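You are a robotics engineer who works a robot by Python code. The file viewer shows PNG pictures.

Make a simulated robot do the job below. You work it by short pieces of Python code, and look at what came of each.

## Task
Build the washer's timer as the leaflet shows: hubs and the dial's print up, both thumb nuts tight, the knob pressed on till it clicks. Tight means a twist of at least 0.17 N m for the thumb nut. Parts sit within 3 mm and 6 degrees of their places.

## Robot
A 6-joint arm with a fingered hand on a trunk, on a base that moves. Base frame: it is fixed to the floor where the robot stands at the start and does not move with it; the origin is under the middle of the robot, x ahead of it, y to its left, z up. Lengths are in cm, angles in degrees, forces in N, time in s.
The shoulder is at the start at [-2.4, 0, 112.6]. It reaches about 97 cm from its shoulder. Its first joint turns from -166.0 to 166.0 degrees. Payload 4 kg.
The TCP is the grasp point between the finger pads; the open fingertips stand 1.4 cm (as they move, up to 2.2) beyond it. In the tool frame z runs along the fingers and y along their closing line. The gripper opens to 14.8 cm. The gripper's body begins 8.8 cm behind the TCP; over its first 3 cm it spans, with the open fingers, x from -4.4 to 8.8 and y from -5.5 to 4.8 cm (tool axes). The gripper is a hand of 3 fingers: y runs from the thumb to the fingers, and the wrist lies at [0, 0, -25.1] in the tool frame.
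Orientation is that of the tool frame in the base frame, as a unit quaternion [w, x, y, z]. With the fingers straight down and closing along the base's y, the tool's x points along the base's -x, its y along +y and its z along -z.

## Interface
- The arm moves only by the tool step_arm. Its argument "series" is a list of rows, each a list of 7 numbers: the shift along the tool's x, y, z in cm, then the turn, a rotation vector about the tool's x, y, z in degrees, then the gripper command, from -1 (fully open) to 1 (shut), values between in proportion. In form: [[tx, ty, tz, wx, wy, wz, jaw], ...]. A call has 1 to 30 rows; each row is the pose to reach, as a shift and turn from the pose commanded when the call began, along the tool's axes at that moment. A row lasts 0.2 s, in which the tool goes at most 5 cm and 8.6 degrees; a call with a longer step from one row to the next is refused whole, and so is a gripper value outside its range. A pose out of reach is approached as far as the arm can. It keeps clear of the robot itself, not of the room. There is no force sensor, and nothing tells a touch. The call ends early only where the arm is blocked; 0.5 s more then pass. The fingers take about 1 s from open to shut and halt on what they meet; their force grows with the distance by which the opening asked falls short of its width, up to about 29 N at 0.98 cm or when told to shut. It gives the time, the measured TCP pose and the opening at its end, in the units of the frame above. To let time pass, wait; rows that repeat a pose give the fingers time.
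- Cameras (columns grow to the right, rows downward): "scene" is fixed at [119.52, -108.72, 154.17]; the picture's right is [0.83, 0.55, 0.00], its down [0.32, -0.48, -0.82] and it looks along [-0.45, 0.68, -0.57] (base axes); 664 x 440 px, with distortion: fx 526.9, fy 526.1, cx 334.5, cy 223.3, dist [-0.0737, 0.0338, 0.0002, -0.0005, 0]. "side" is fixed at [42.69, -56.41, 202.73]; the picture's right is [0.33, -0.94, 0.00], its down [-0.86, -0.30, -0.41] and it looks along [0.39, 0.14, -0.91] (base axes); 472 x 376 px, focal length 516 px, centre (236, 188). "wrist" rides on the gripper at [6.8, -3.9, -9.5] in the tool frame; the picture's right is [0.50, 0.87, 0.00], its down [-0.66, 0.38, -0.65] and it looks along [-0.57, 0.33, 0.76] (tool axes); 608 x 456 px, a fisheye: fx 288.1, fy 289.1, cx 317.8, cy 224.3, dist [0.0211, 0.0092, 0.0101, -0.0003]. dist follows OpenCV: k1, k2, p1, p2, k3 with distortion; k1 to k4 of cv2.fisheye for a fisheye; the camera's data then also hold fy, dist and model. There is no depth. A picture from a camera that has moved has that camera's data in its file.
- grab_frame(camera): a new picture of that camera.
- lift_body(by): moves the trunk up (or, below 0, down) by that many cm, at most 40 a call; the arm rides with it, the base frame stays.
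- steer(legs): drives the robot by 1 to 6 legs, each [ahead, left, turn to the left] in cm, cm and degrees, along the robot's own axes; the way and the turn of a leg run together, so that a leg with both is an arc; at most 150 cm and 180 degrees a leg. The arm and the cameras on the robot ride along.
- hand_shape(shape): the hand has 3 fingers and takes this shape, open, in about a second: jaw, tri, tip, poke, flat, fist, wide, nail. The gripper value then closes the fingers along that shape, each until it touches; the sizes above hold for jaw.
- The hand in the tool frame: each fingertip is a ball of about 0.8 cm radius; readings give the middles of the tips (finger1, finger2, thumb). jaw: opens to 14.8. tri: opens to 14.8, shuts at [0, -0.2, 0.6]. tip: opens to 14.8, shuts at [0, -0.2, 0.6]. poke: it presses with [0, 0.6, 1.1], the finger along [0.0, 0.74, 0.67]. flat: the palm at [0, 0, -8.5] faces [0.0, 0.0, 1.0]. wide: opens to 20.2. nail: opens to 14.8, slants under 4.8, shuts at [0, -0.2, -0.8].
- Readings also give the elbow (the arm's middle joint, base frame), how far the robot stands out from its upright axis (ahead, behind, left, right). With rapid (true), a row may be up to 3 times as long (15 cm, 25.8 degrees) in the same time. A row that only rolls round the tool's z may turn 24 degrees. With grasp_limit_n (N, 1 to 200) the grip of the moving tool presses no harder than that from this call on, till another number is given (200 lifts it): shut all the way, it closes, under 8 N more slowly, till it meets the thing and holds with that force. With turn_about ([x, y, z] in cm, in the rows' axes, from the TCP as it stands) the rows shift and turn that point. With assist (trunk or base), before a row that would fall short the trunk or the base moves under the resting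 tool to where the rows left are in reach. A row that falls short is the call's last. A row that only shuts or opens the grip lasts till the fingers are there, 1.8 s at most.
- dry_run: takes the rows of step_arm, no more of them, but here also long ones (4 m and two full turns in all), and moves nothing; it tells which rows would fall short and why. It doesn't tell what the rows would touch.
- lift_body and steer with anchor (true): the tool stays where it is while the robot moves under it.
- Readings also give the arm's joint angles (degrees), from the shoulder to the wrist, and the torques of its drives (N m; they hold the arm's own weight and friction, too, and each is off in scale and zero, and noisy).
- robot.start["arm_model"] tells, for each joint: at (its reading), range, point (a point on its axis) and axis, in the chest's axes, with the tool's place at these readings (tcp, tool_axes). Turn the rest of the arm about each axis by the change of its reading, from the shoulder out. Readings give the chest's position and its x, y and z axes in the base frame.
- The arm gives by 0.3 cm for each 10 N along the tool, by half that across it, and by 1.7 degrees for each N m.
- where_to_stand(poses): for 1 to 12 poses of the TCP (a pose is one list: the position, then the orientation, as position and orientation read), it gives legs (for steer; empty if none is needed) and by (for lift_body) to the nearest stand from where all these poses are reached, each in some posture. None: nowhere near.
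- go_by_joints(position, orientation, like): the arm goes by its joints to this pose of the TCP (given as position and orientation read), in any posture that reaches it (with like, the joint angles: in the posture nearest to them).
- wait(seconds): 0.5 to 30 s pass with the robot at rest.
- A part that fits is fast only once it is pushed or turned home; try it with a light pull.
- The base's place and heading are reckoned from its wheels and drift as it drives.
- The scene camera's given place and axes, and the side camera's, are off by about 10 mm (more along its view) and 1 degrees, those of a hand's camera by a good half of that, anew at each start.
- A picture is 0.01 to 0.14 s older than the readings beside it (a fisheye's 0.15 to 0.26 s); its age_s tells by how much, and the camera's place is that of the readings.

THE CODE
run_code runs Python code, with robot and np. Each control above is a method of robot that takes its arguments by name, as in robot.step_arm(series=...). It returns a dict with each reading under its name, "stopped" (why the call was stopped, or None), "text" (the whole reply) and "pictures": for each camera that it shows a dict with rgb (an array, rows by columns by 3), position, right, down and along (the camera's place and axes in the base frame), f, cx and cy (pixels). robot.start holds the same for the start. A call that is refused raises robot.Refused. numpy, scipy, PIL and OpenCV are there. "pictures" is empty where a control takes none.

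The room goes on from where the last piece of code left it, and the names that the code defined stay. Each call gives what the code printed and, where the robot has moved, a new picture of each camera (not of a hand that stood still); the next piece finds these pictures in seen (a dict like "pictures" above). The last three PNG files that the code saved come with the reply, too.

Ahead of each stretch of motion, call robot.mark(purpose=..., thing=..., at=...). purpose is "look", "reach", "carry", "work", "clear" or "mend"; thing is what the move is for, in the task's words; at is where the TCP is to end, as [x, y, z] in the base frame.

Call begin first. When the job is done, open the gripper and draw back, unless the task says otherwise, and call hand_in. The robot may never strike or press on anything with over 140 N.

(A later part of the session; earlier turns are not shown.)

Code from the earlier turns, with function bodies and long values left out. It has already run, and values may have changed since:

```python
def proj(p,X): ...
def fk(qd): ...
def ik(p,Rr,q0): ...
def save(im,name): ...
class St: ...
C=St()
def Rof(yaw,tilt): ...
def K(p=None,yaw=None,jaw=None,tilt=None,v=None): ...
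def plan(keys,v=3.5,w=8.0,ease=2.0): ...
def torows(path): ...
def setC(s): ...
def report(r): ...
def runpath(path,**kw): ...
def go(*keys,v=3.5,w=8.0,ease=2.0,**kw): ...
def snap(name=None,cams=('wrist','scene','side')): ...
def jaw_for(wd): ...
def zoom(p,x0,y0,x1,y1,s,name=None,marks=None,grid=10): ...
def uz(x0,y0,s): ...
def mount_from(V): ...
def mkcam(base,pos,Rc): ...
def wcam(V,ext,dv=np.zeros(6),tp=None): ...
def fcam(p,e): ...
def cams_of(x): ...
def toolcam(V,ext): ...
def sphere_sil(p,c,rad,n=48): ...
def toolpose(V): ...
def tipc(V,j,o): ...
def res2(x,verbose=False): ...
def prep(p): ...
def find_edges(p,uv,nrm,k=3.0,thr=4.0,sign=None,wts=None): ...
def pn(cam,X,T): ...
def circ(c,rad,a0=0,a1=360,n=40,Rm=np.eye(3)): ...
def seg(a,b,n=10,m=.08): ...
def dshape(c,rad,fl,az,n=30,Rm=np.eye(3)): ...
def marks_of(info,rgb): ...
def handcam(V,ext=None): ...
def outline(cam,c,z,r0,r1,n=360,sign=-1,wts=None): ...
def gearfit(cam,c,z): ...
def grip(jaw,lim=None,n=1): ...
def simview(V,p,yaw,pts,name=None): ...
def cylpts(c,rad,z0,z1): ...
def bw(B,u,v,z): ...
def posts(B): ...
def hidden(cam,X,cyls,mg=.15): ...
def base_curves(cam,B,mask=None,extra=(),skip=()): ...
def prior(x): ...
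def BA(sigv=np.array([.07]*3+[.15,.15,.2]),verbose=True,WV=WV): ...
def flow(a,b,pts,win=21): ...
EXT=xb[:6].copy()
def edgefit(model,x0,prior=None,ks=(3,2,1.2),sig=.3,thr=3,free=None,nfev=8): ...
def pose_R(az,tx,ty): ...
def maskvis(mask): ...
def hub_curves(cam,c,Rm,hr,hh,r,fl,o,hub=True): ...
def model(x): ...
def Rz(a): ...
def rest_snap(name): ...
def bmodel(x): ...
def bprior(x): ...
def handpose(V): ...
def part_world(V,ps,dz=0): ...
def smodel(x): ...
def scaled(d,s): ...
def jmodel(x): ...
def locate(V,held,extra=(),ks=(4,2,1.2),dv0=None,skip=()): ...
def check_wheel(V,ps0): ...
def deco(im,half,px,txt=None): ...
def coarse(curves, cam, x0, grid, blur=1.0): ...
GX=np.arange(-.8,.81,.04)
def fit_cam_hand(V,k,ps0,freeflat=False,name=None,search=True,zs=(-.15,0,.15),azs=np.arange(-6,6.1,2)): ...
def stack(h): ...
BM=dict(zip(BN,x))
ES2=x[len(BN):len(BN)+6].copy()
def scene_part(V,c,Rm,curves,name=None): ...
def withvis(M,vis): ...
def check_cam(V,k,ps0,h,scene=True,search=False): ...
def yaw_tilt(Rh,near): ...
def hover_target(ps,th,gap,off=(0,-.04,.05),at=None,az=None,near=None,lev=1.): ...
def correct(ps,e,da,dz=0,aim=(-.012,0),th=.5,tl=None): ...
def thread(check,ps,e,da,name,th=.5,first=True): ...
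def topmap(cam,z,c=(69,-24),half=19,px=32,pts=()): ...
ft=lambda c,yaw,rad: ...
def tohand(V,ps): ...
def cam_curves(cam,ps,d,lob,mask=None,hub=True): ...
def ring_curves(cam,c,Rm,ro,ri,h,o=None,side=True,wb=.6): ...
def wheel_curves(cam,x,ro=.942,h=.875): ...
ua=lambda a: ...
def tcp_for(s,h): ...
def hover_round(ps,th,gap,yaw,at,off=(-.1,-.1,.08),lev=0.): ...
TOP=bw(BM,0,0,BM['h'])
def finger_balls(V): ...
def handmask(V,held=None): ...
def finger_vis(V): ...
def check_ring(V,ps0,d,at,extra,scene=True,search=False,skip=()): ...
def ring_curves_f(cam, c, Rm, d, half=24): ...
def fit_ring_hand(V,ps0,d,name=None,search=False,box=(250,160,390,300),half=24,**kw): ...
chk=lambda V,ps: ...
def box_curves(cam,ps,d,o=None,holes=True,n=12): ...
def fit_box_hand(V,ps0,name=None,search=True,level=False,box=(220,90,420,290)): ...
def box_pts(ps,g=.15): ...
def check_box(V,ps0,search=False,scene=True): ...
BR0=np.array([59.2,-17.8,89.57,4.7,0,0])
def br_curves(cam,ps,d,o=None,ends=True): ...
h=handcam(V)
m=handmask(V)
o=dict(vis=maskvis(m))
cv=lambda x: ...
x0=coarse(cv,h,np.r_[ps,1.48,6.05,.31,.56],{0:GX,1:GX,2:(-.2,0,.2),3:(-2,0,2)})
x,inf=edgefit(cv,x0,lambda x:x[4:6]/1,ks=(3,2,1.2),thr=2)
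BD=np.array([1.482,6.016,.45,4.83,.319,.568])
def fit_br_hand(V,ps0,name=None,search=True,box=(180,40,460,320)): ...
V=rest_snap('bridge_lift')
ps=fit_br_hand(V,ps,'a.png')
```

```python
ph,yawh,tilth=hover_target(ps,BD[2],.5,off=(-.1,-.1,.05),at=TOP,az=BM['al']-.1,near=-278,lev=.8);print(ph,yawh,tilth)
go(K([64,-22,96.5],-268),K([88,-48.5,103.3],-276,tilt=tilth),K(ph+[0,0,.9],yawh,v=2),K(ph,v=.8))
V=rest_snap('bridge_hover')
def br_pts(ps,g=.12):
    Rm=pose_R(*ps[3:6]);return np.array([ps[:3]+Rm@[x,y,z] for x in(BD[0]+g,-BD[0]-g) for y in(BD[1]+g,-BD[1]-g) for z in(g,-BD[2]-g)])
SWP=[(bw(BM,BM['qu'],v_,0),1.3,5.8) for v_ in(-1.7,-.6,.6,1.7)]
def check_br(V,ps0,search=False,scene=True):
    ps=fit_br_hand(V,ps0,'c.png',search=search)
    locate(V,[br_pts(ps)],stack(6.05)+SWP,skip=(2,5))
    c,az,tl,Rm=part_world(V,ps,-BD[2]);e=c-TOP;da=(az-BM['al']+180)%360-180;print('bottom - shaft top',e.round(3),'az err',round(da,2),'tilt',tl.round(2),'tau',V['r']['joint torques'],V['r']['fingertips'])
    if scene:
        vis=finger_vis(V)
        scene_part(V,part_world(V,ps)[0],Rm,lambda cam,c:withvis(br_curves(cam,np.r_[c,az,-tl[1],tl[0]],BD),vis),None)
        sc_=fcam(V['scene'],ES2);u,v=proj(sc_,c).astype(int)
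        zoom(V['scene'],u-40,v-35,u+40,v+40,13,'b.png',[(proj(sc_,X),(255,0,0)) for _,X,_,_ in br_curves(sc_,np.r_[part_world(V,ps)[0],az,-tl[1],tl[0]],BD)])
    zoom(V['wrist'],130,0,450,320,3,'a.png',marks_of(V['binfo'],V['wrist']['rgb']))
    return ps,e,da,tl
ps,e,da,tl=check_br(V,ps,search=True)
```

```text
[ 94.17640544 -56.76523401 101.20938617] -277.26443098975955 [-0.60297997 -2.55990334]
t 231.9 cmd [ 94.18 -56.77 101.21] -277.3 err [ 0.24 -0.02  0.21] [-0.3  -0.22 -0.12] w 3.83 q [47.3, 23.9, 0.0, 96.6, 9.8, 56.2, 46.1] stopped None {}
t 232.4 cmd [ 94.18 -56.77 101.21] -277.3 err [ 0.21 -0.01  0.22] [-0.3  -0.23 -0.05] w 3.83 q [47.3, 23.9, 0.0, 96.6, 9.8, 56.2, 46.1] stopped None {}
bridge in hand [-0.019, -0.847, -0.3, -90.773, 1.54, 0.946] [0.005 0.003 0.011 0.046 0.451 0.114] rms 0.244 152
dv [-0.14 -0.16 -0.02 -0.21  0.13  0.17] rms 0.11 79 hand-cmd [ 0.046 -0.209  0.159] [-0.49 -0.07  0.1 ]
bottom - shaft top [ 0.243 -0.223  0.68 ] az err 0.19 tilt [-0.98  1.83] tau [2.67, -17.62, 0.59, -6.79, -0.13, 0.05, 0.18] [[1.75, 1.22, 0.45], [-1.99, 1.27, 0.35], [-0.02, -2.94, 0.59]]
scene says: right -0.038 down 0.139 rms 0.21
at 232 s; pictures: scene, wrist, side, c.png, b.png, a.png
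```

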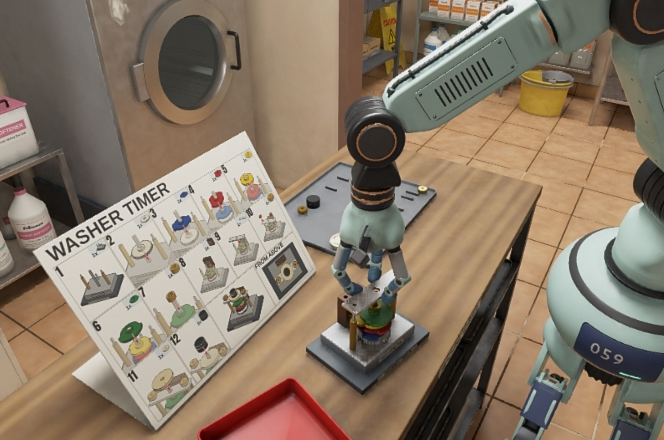

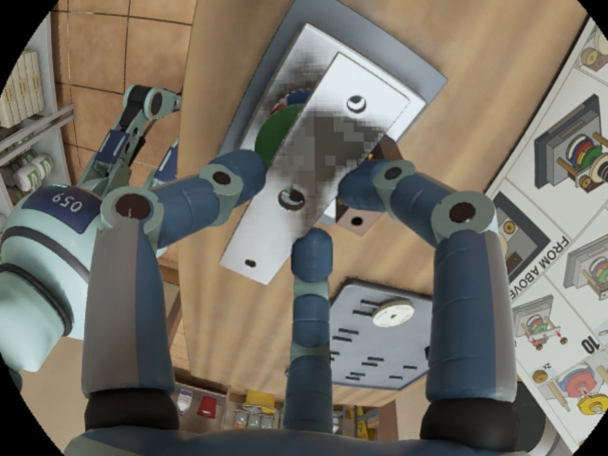

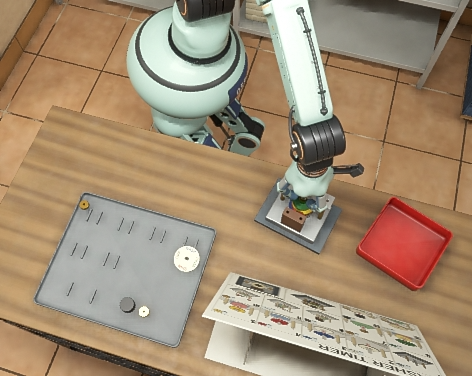

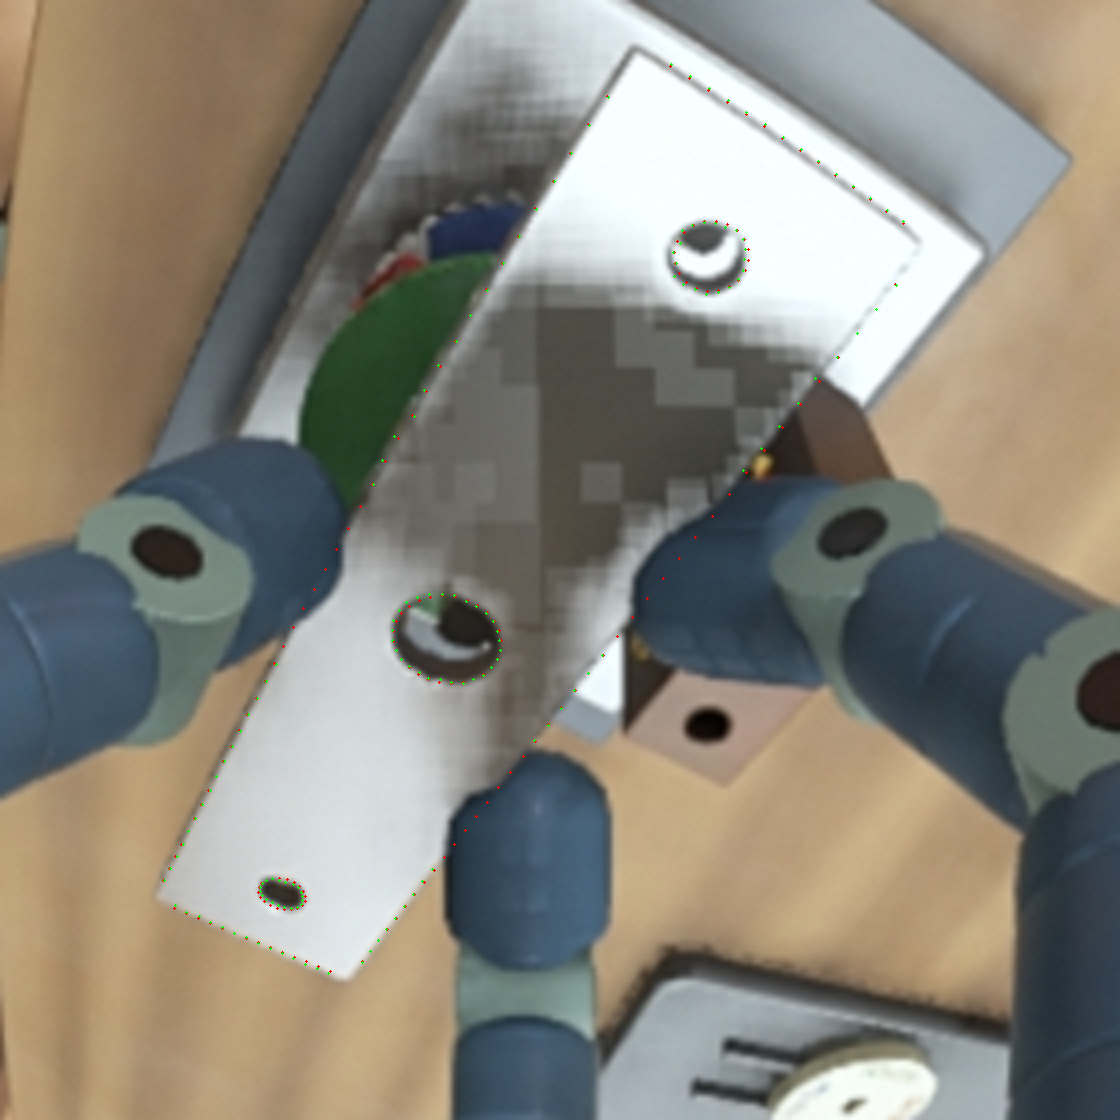

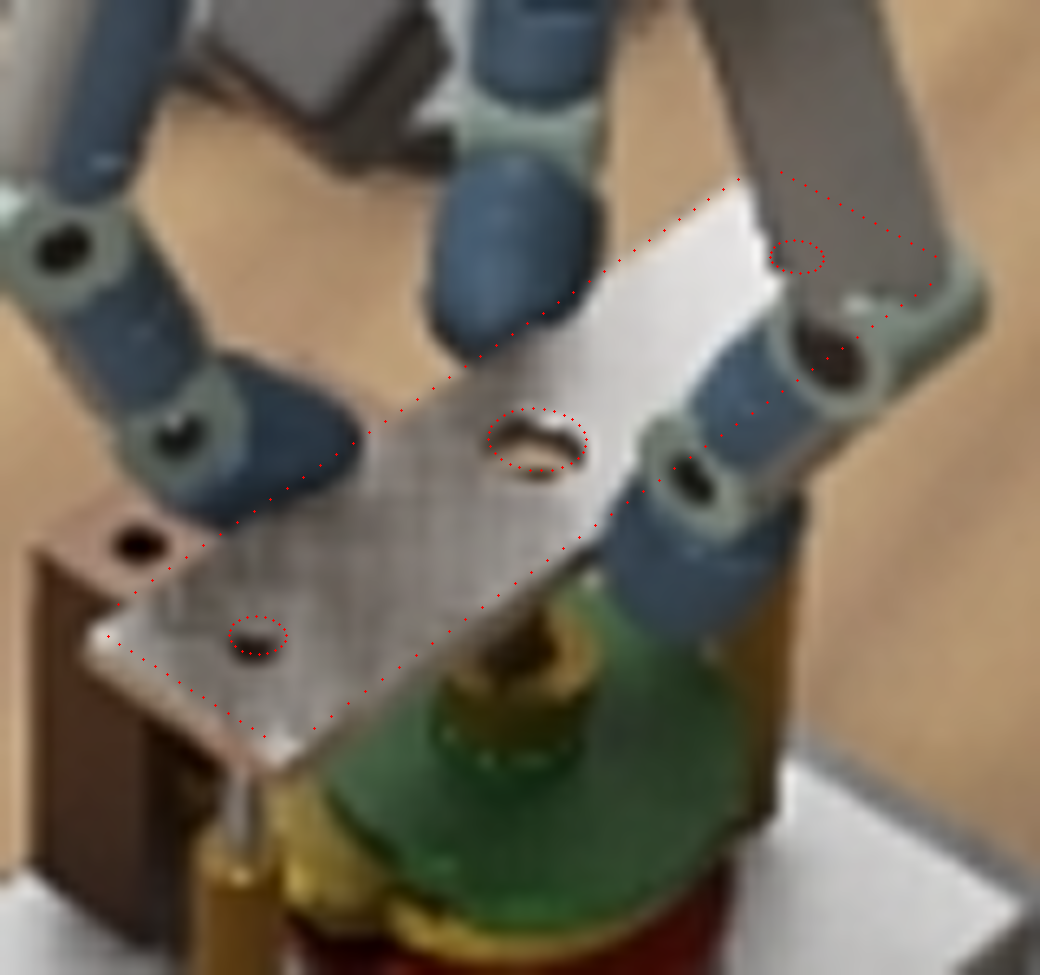

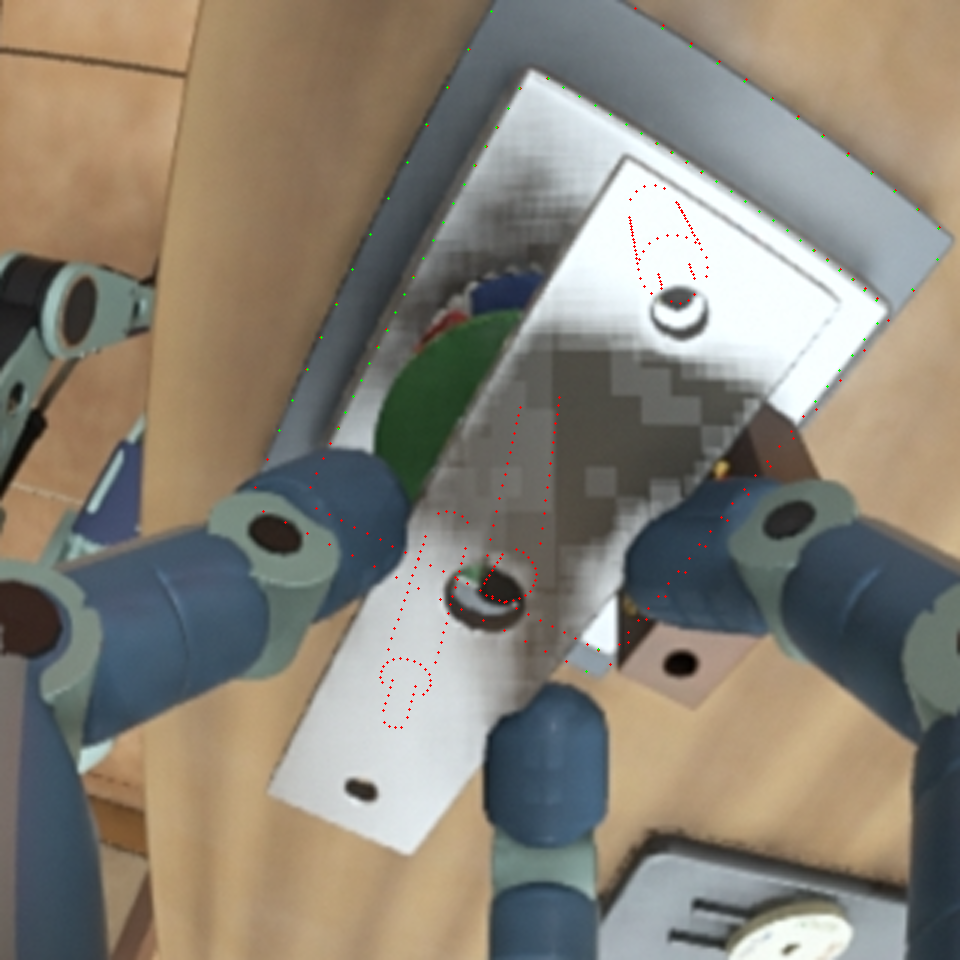

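```python
p,yaw,tilt=correct(ps,e+[-.02,.03,0],0,-(e[2]-.2),aim=(0,0),th=BD[2],tl=tl*.5);print(p,yaw,tilt)
go(K(p,yaw,tilt=tilt,v=.25),ease=1)
V=rest_snap('bridge_hover2');ps,e,da,tl=check_br(V,ps)
```

```text
[ 93.95988397 -56.5832122  100.73933771] -277.2823215218406 [ 0.31324292 -2.06780978]
t 233.6 cmd [ 93.96 -56.58 100.74] -277.3 err [ 0.08 -0.15 -0.03] [ 0.14  0.17 -0.09] w 3.83 q [47.0, 24.6, 0.0, 96.5, 8.0, 55.6, 47.4] stopped None {}
t 234.1 cmd [ 93.96 -56.58 100.74] -277.3 err [ 0.07 -0.15 -0.03] [ 0.06  0.26 -0.1 ] w 3.83 q [47.0, 24.6, 0.0, 96.5, 8.0, 55.6, 47.4] stopped None {}
bridge in hand [-0.024, -0.847, -0.305, -90.816, 2.171, 0.798] [0.005 0.003 0.011 0.044 0.442 0.109] rms 0.26 151
dv [-0.1  -0.04  0.07 -0.24  0.1   0.15] rms 0.119 76 hand-cmd [-0.103 -0.152  0.014] [-0.19  0.37  0.08]
bottom - shaft top [-0.139  0.027  0.043] az err 0.11 tilt [0.56 0.39] tau [2.7, -17.85, 0.87, -6.3, -0.12, 0.08, 0.15] [[1.75, 1.22, 0.45], [-1.99, 1.27, 0.35], [-0.02, -2.94, 0.59]]
scene says: right -0.033 down 0.118 rms 0.16
at 234 s; pictures: scene, wrist, side, c.png, b.png, a.png
```

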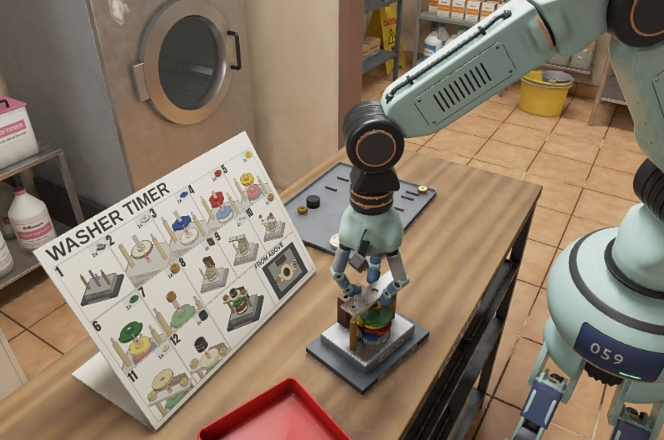

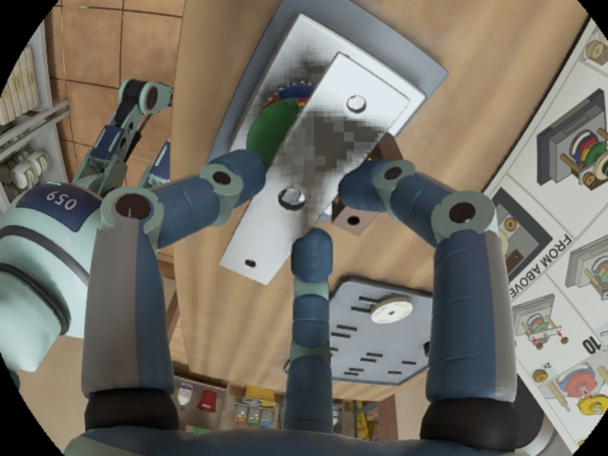

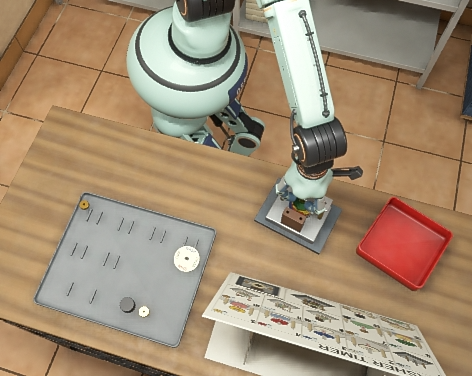

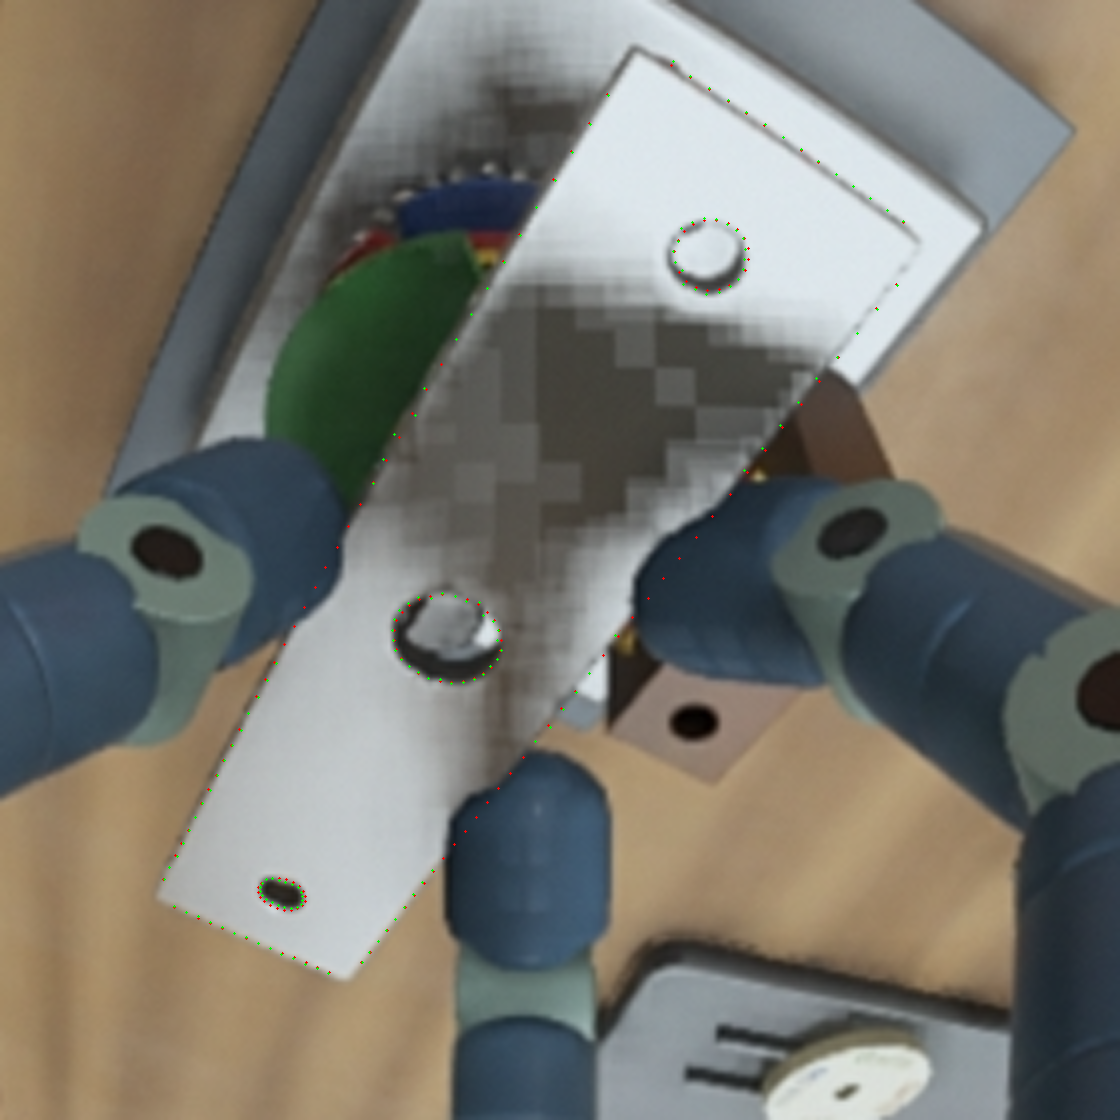

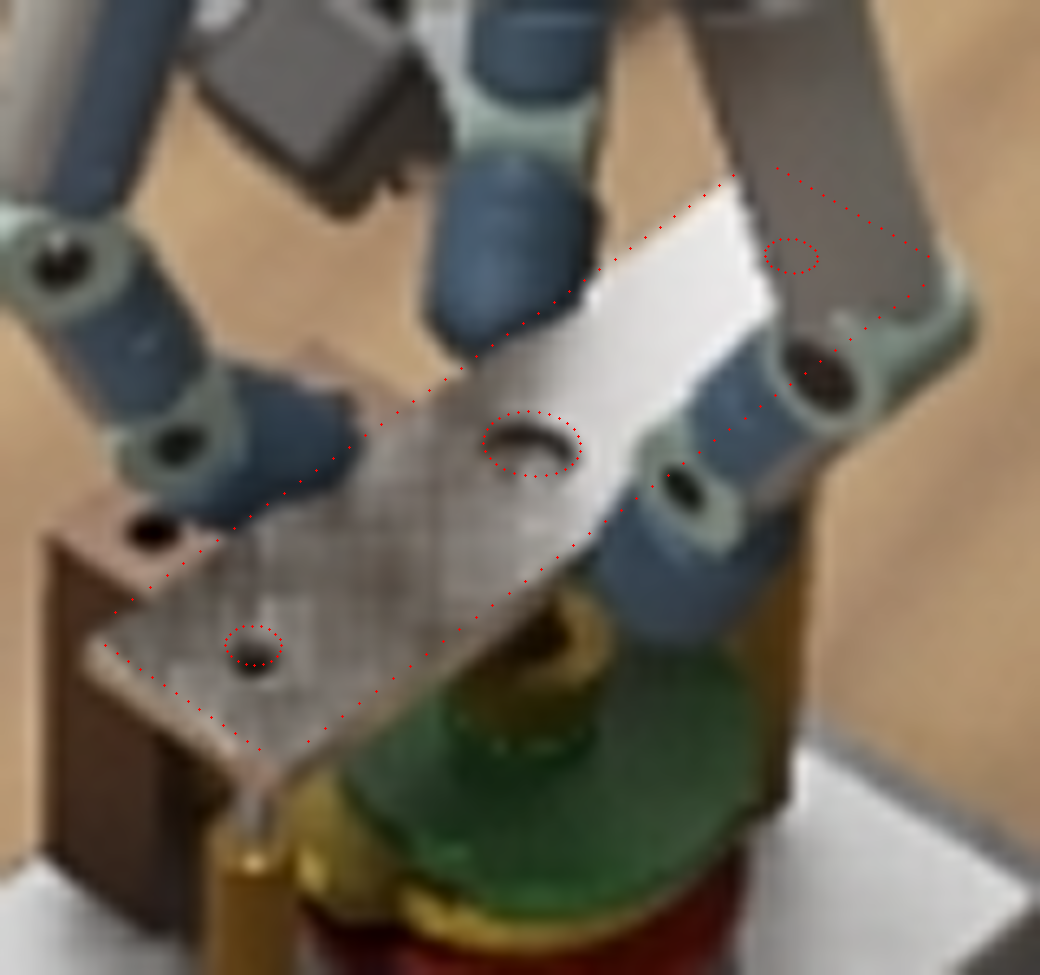

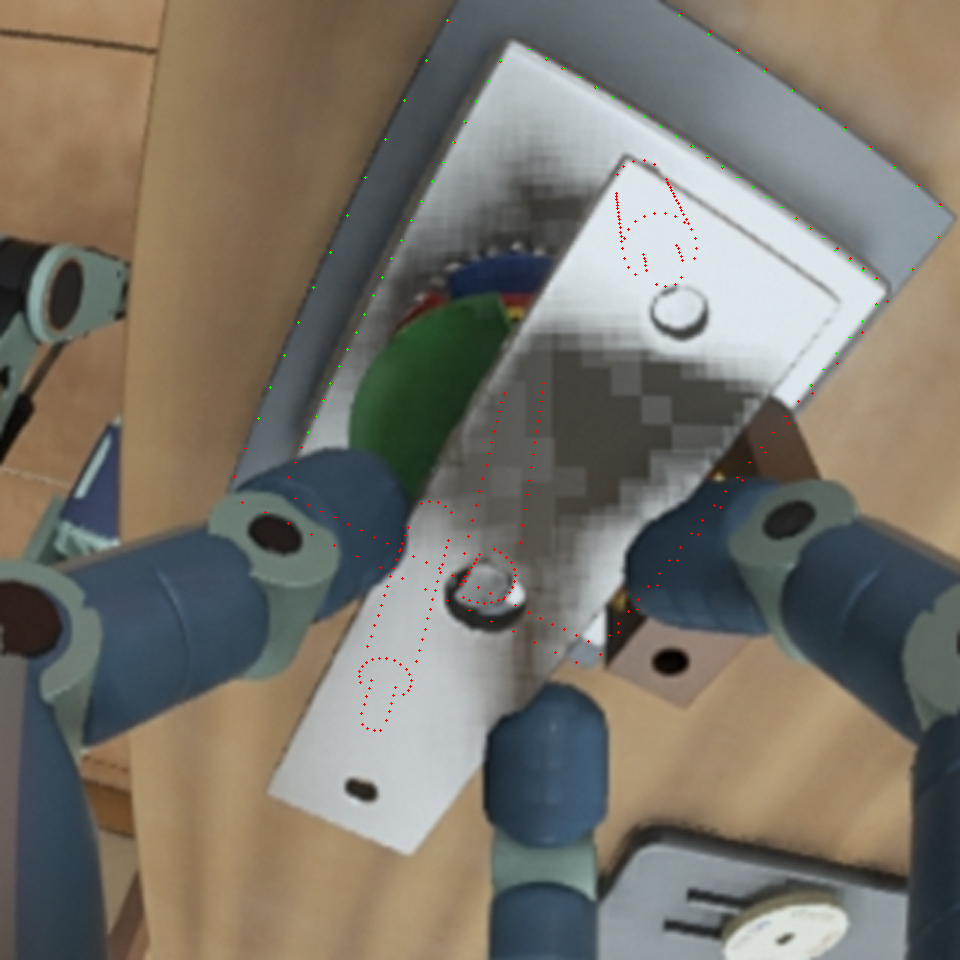

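```python
def hole_view(V,ps,name='a.png'):
    h=handcam(V);cam=wcam(V,EXT,V['dv'],V['tp']);Rm=pose_R(*ps[3:6]);ims=[]
    for yy,rr,tgt in [(0,BD[5],None),(-BD[3],BD[4],-1),(BD[3],BD[4],1)]:
        c=ps[:3]+Rm@[0,yy,0];u,v=proj(h,c).astype(int)
        mk=[(proj(h,circ(c,rr,Rm=Rm)[0]),(255,0,0)),(proj(h,circ(c-Rm[:,2]*BD[2],rr-.02,Rm=Rm)[0]),(255,255,0))]
        if tgt is None: mk+=[(proj(cam,X),(0,255,0)) for X,T in dshape(TOP,BM['r'],BM['fl'],BM['az'])]
        else: mk+=[(proj(cam,circ(bw(BM,BM['pu'],tgt*BM['pv'],BM['sh']),BM['sr'])[0]),(0,255,0))]
        ims.append(zoom(V['wrist'],u-20,v-22,u+20,v+18,12,None,mk))
    save(np.hstack(ims),name)
hole_view(V,ps)
```

```text
at 234 s; pictures: a.png
```

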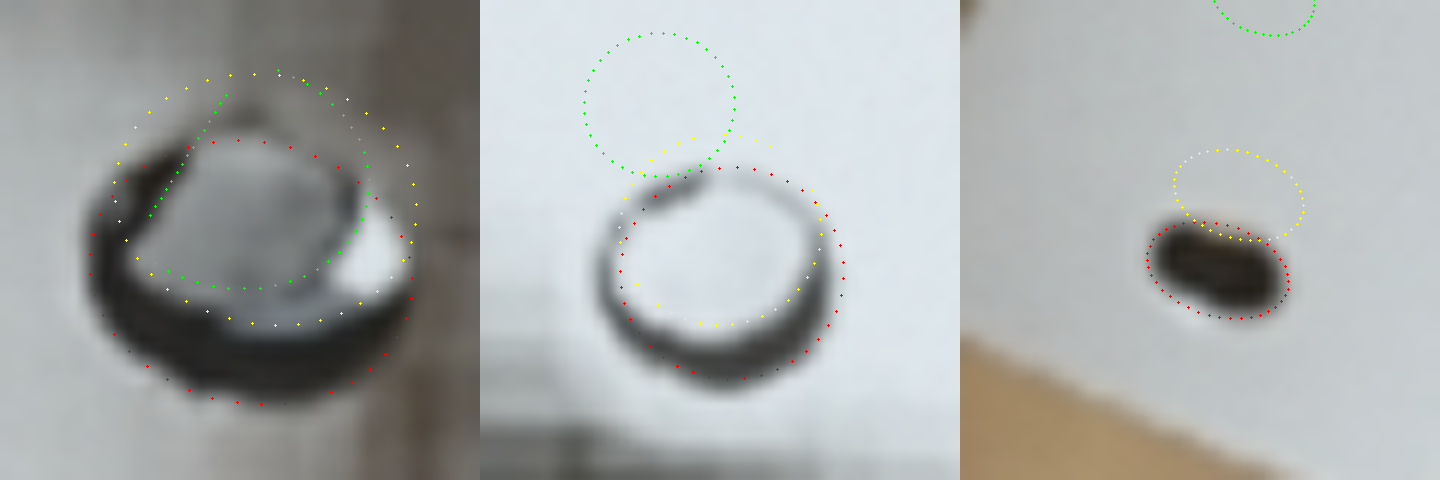

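```python
BD[2]=.4
def br_curves(cam,ps,d,o=None):
    hw,hl,th,hs,rs,rc=d[:6];o=o or {};c=np.array(ps[:3]);Rm=pose_R(*ps[3:6]);P=lambda x,y,z=0:c+Rm@[x,y,z]
    cs=[(hw,hl),(hw,-hl),(-hw,-hl),(-hw,hl)];out=[]
    for i in range(4):
        X,T=seg(P(*cs[i]),P(*cs[(i+1)%4]),40 if i%2==0 else 14,.04 if i%2==0 else .1)
        out.append((cam,X,T,dict(o,w=.5)))
    d_=Rm.T@(cam['position']-c)
    for s,r_ in ((1,rs),(-1,rs),(0,rc)):
        ca=np.degrees(np.arctan2(d_[1]-s*hs,d_[0]))
        out.append((cam,*circ(P(0,s*hs),r_,ca+70,ca+290,20,Rm),dict(o,w=1.3)))
    return out
go(K(C.p+[.15,-.01,0],v=.15),ease=1)
V=rest_snap('bridge_hover3')
ps_=ps.copy();ps_[:3]+=[.03,.0,-.05];ps_[3]-=.4;ps_[4:]=[2.5,0]
ps,e,da,tl=check_br(V,ps_);hole_view(V,ps)
```

```text
t 234.8 cmd [ 94.11 -56.59 100.74] -277.3 err [-0.02 -0.03 -0.07] [ 0.06  0.26 -0.1 ] w 3.83 q [46.9, 24.3, 0.0, 96.8, 8.0, 55.5, 47.6] stopped None {}
t 235.3 cmd [ 94.11 -56.59 100.74] -277.3 err [-0.03 -0.03 -0.07] [ 0.06  0.26 -0.1 ] w 3.83 q [46.9, 24.3, 0.0, 96.8, 8.0, 55.6, 47.6] stopped None {}
bridge in hand [0.046, -0.825, -0.404, -90.784, 2.766, 0.772] [0.006 0.004 0.013 0.047 0.605 0.117] rms 0.172 145
dv [-0.06 -0.12  0.06 -0.25  0.11  0.13] rms 0.099 77 hand-cmd [-0.062 -0.128  0.04 ] [-0.19  0.39  0.08]
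bottom - shaft top [0.037 0.114 0.019] az err 0.14 tilt [1.16 0.29] tau [2.76, -17.33, 0.83, -6.55, -0.12, 0.1, 0.12] [[1.75, 1.22, 0.45], [-1.99, 1.27, 0.35], [-0.02, -2.94, 0.59]]
scene says: right -0.090 down 0.105 rms 0.15
at 235 s; pictures: scene, wrist, side, c.png, b.png, a.png
```

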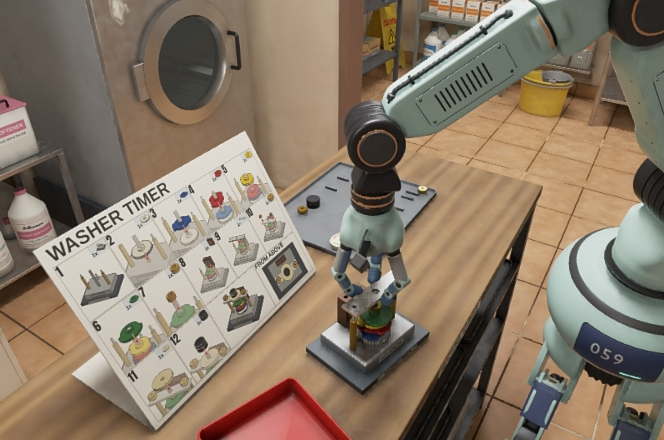

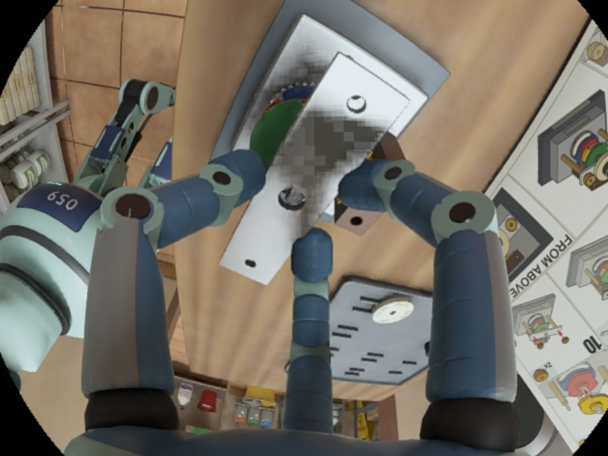

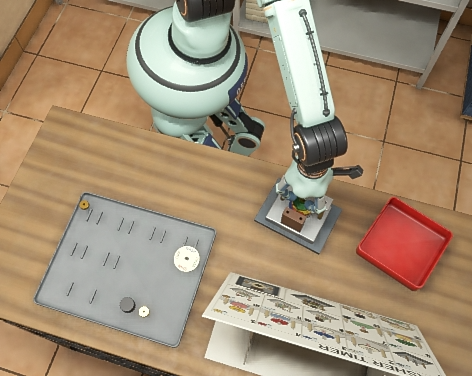

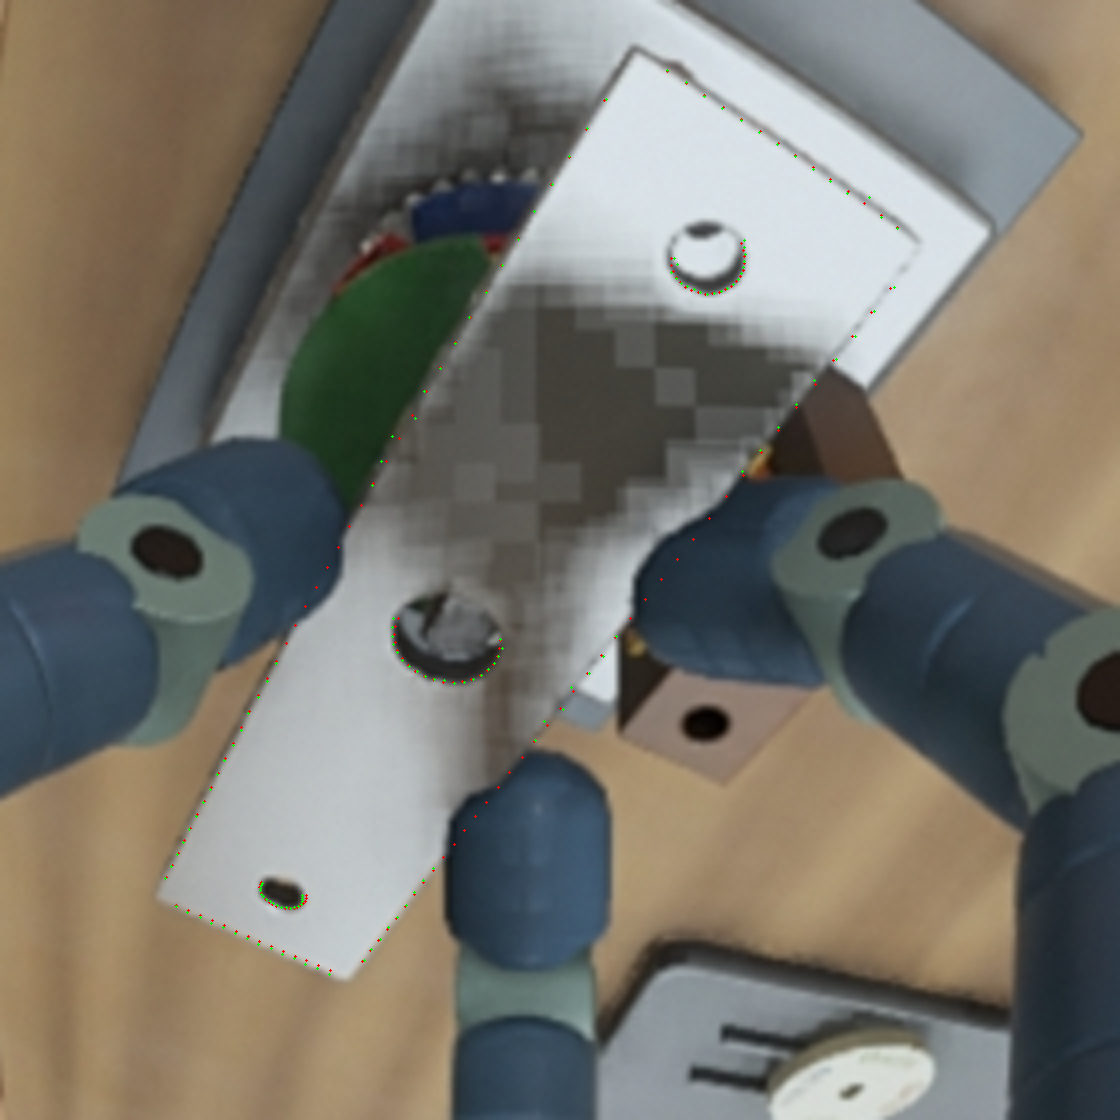

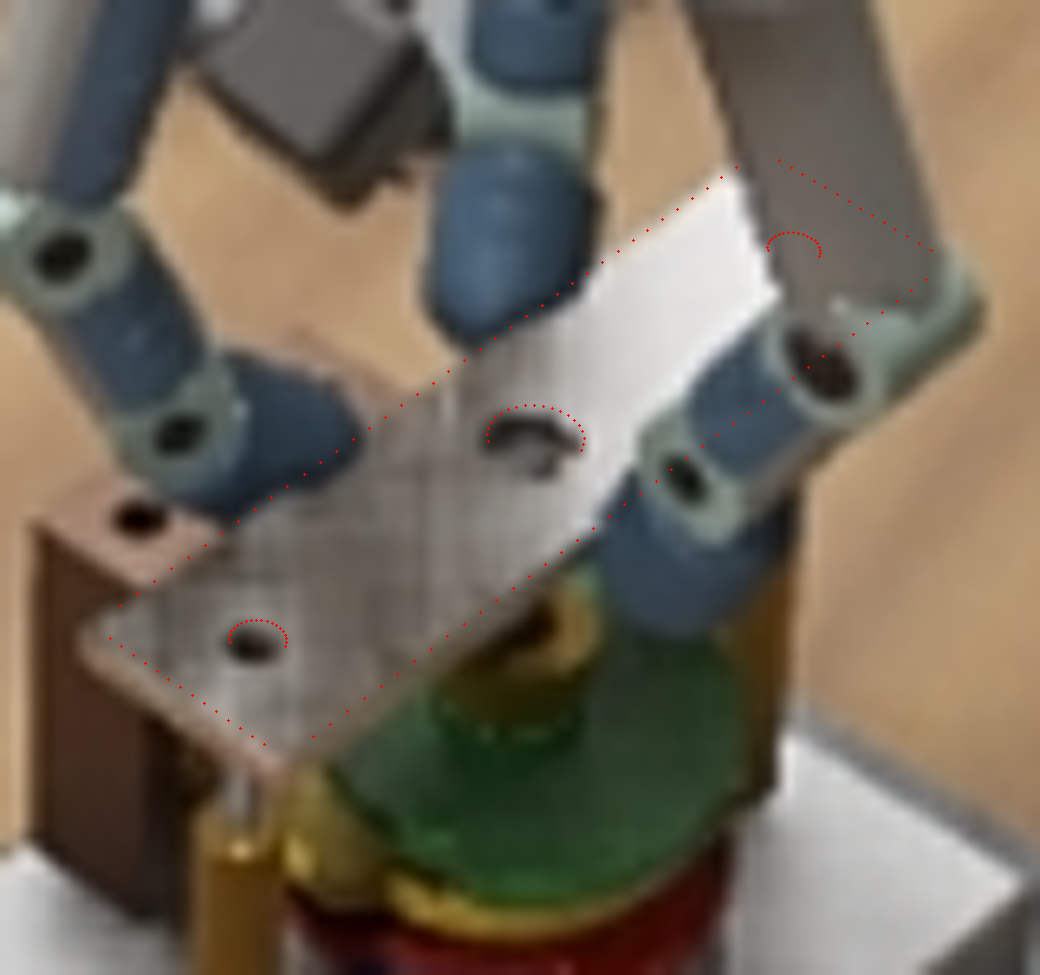

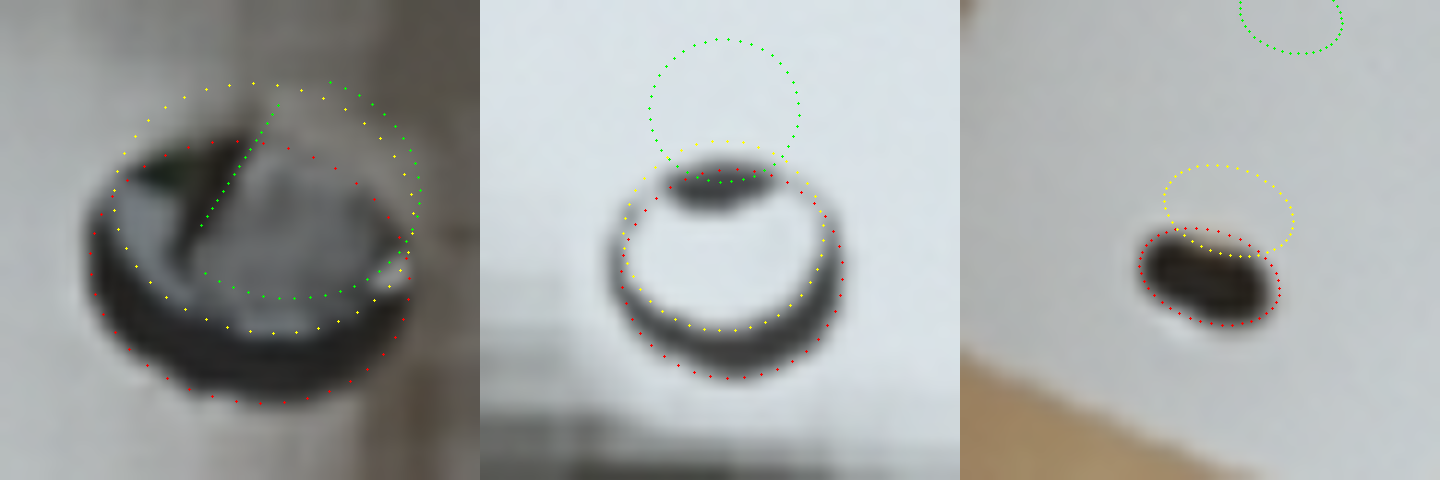

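```python
go(K(C.p+[-.02,-.03,-.4],v=.15),ease=1)
t=C.last['joint torques'];print(t)
if t[1]<-16.5: go(K(C.p+[0,0,-.6],v=.3),ease=1)
V=rest_snap('bridge_try');ps,e,da,tl=check_br(V,ps);hole_view(V,ps)
```

```text
t 236.4 cmd [ 94.09 -56.62 100.34] -277.3 err [0.16 0.08 0.05] [ 0.06  0.26 -0.1 ] w 3.84 q [46.8, 24.6, 0.0, 97.1, 8.0, 55.0, 47.5] stopped None {}
[2.4, -16.92, 1.12, -6.19, -0.08, 0.13, 0.12]
t 237.4 cmd [ 94.09 -56.62  99.74] -277.3 err [0.   0.08 0.02] [ 0.06  0.26 -0.1 ] w 3.84 q [46.8, 25.1, 0.0, 97.4, 8.1, 54.2, 47.4] stopped None {}
t 237.9 cmd [ 94.09 -56.62  99.74] -277.3 err [0.   0.09 0.03] [ 0.06  0.26 -0.1 ] w 3.84 q [46.8, 25.1, 0.0, 97.4, 8.1, 54.2, 47.4] stopped None {}
bridge in hand [0.049, -0.823, -0.406, -90.77, 2.709, 0.718] [0.006 0.004 0.014 0.048 0.611 0.124] rms 0.144 138
dv [-0.04 -0.13  0.11 -0.23  0.12  0.16] rms 0.101 76 hand-cmd [-0.026 -0.088  0.015] [-0.14  0.38  0.07]
bottom - shaft top [ 0.052  0.128 -1.008] az err 0.15 tilt [1.09 0.2 ] tau [2.62, -18.02, 0.67, -6.35, -0.14, 0.1, 0.13] [[1.75, 1.22, 0.45], [-1.99, 1.27, 0.35], [-0.02, -2.94, 0.59]]
scene says: right -0.090 down 0.098 rms 0.12
at 238 s; pictures: scene, wrist, side, c.png, b.png, a.png
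```

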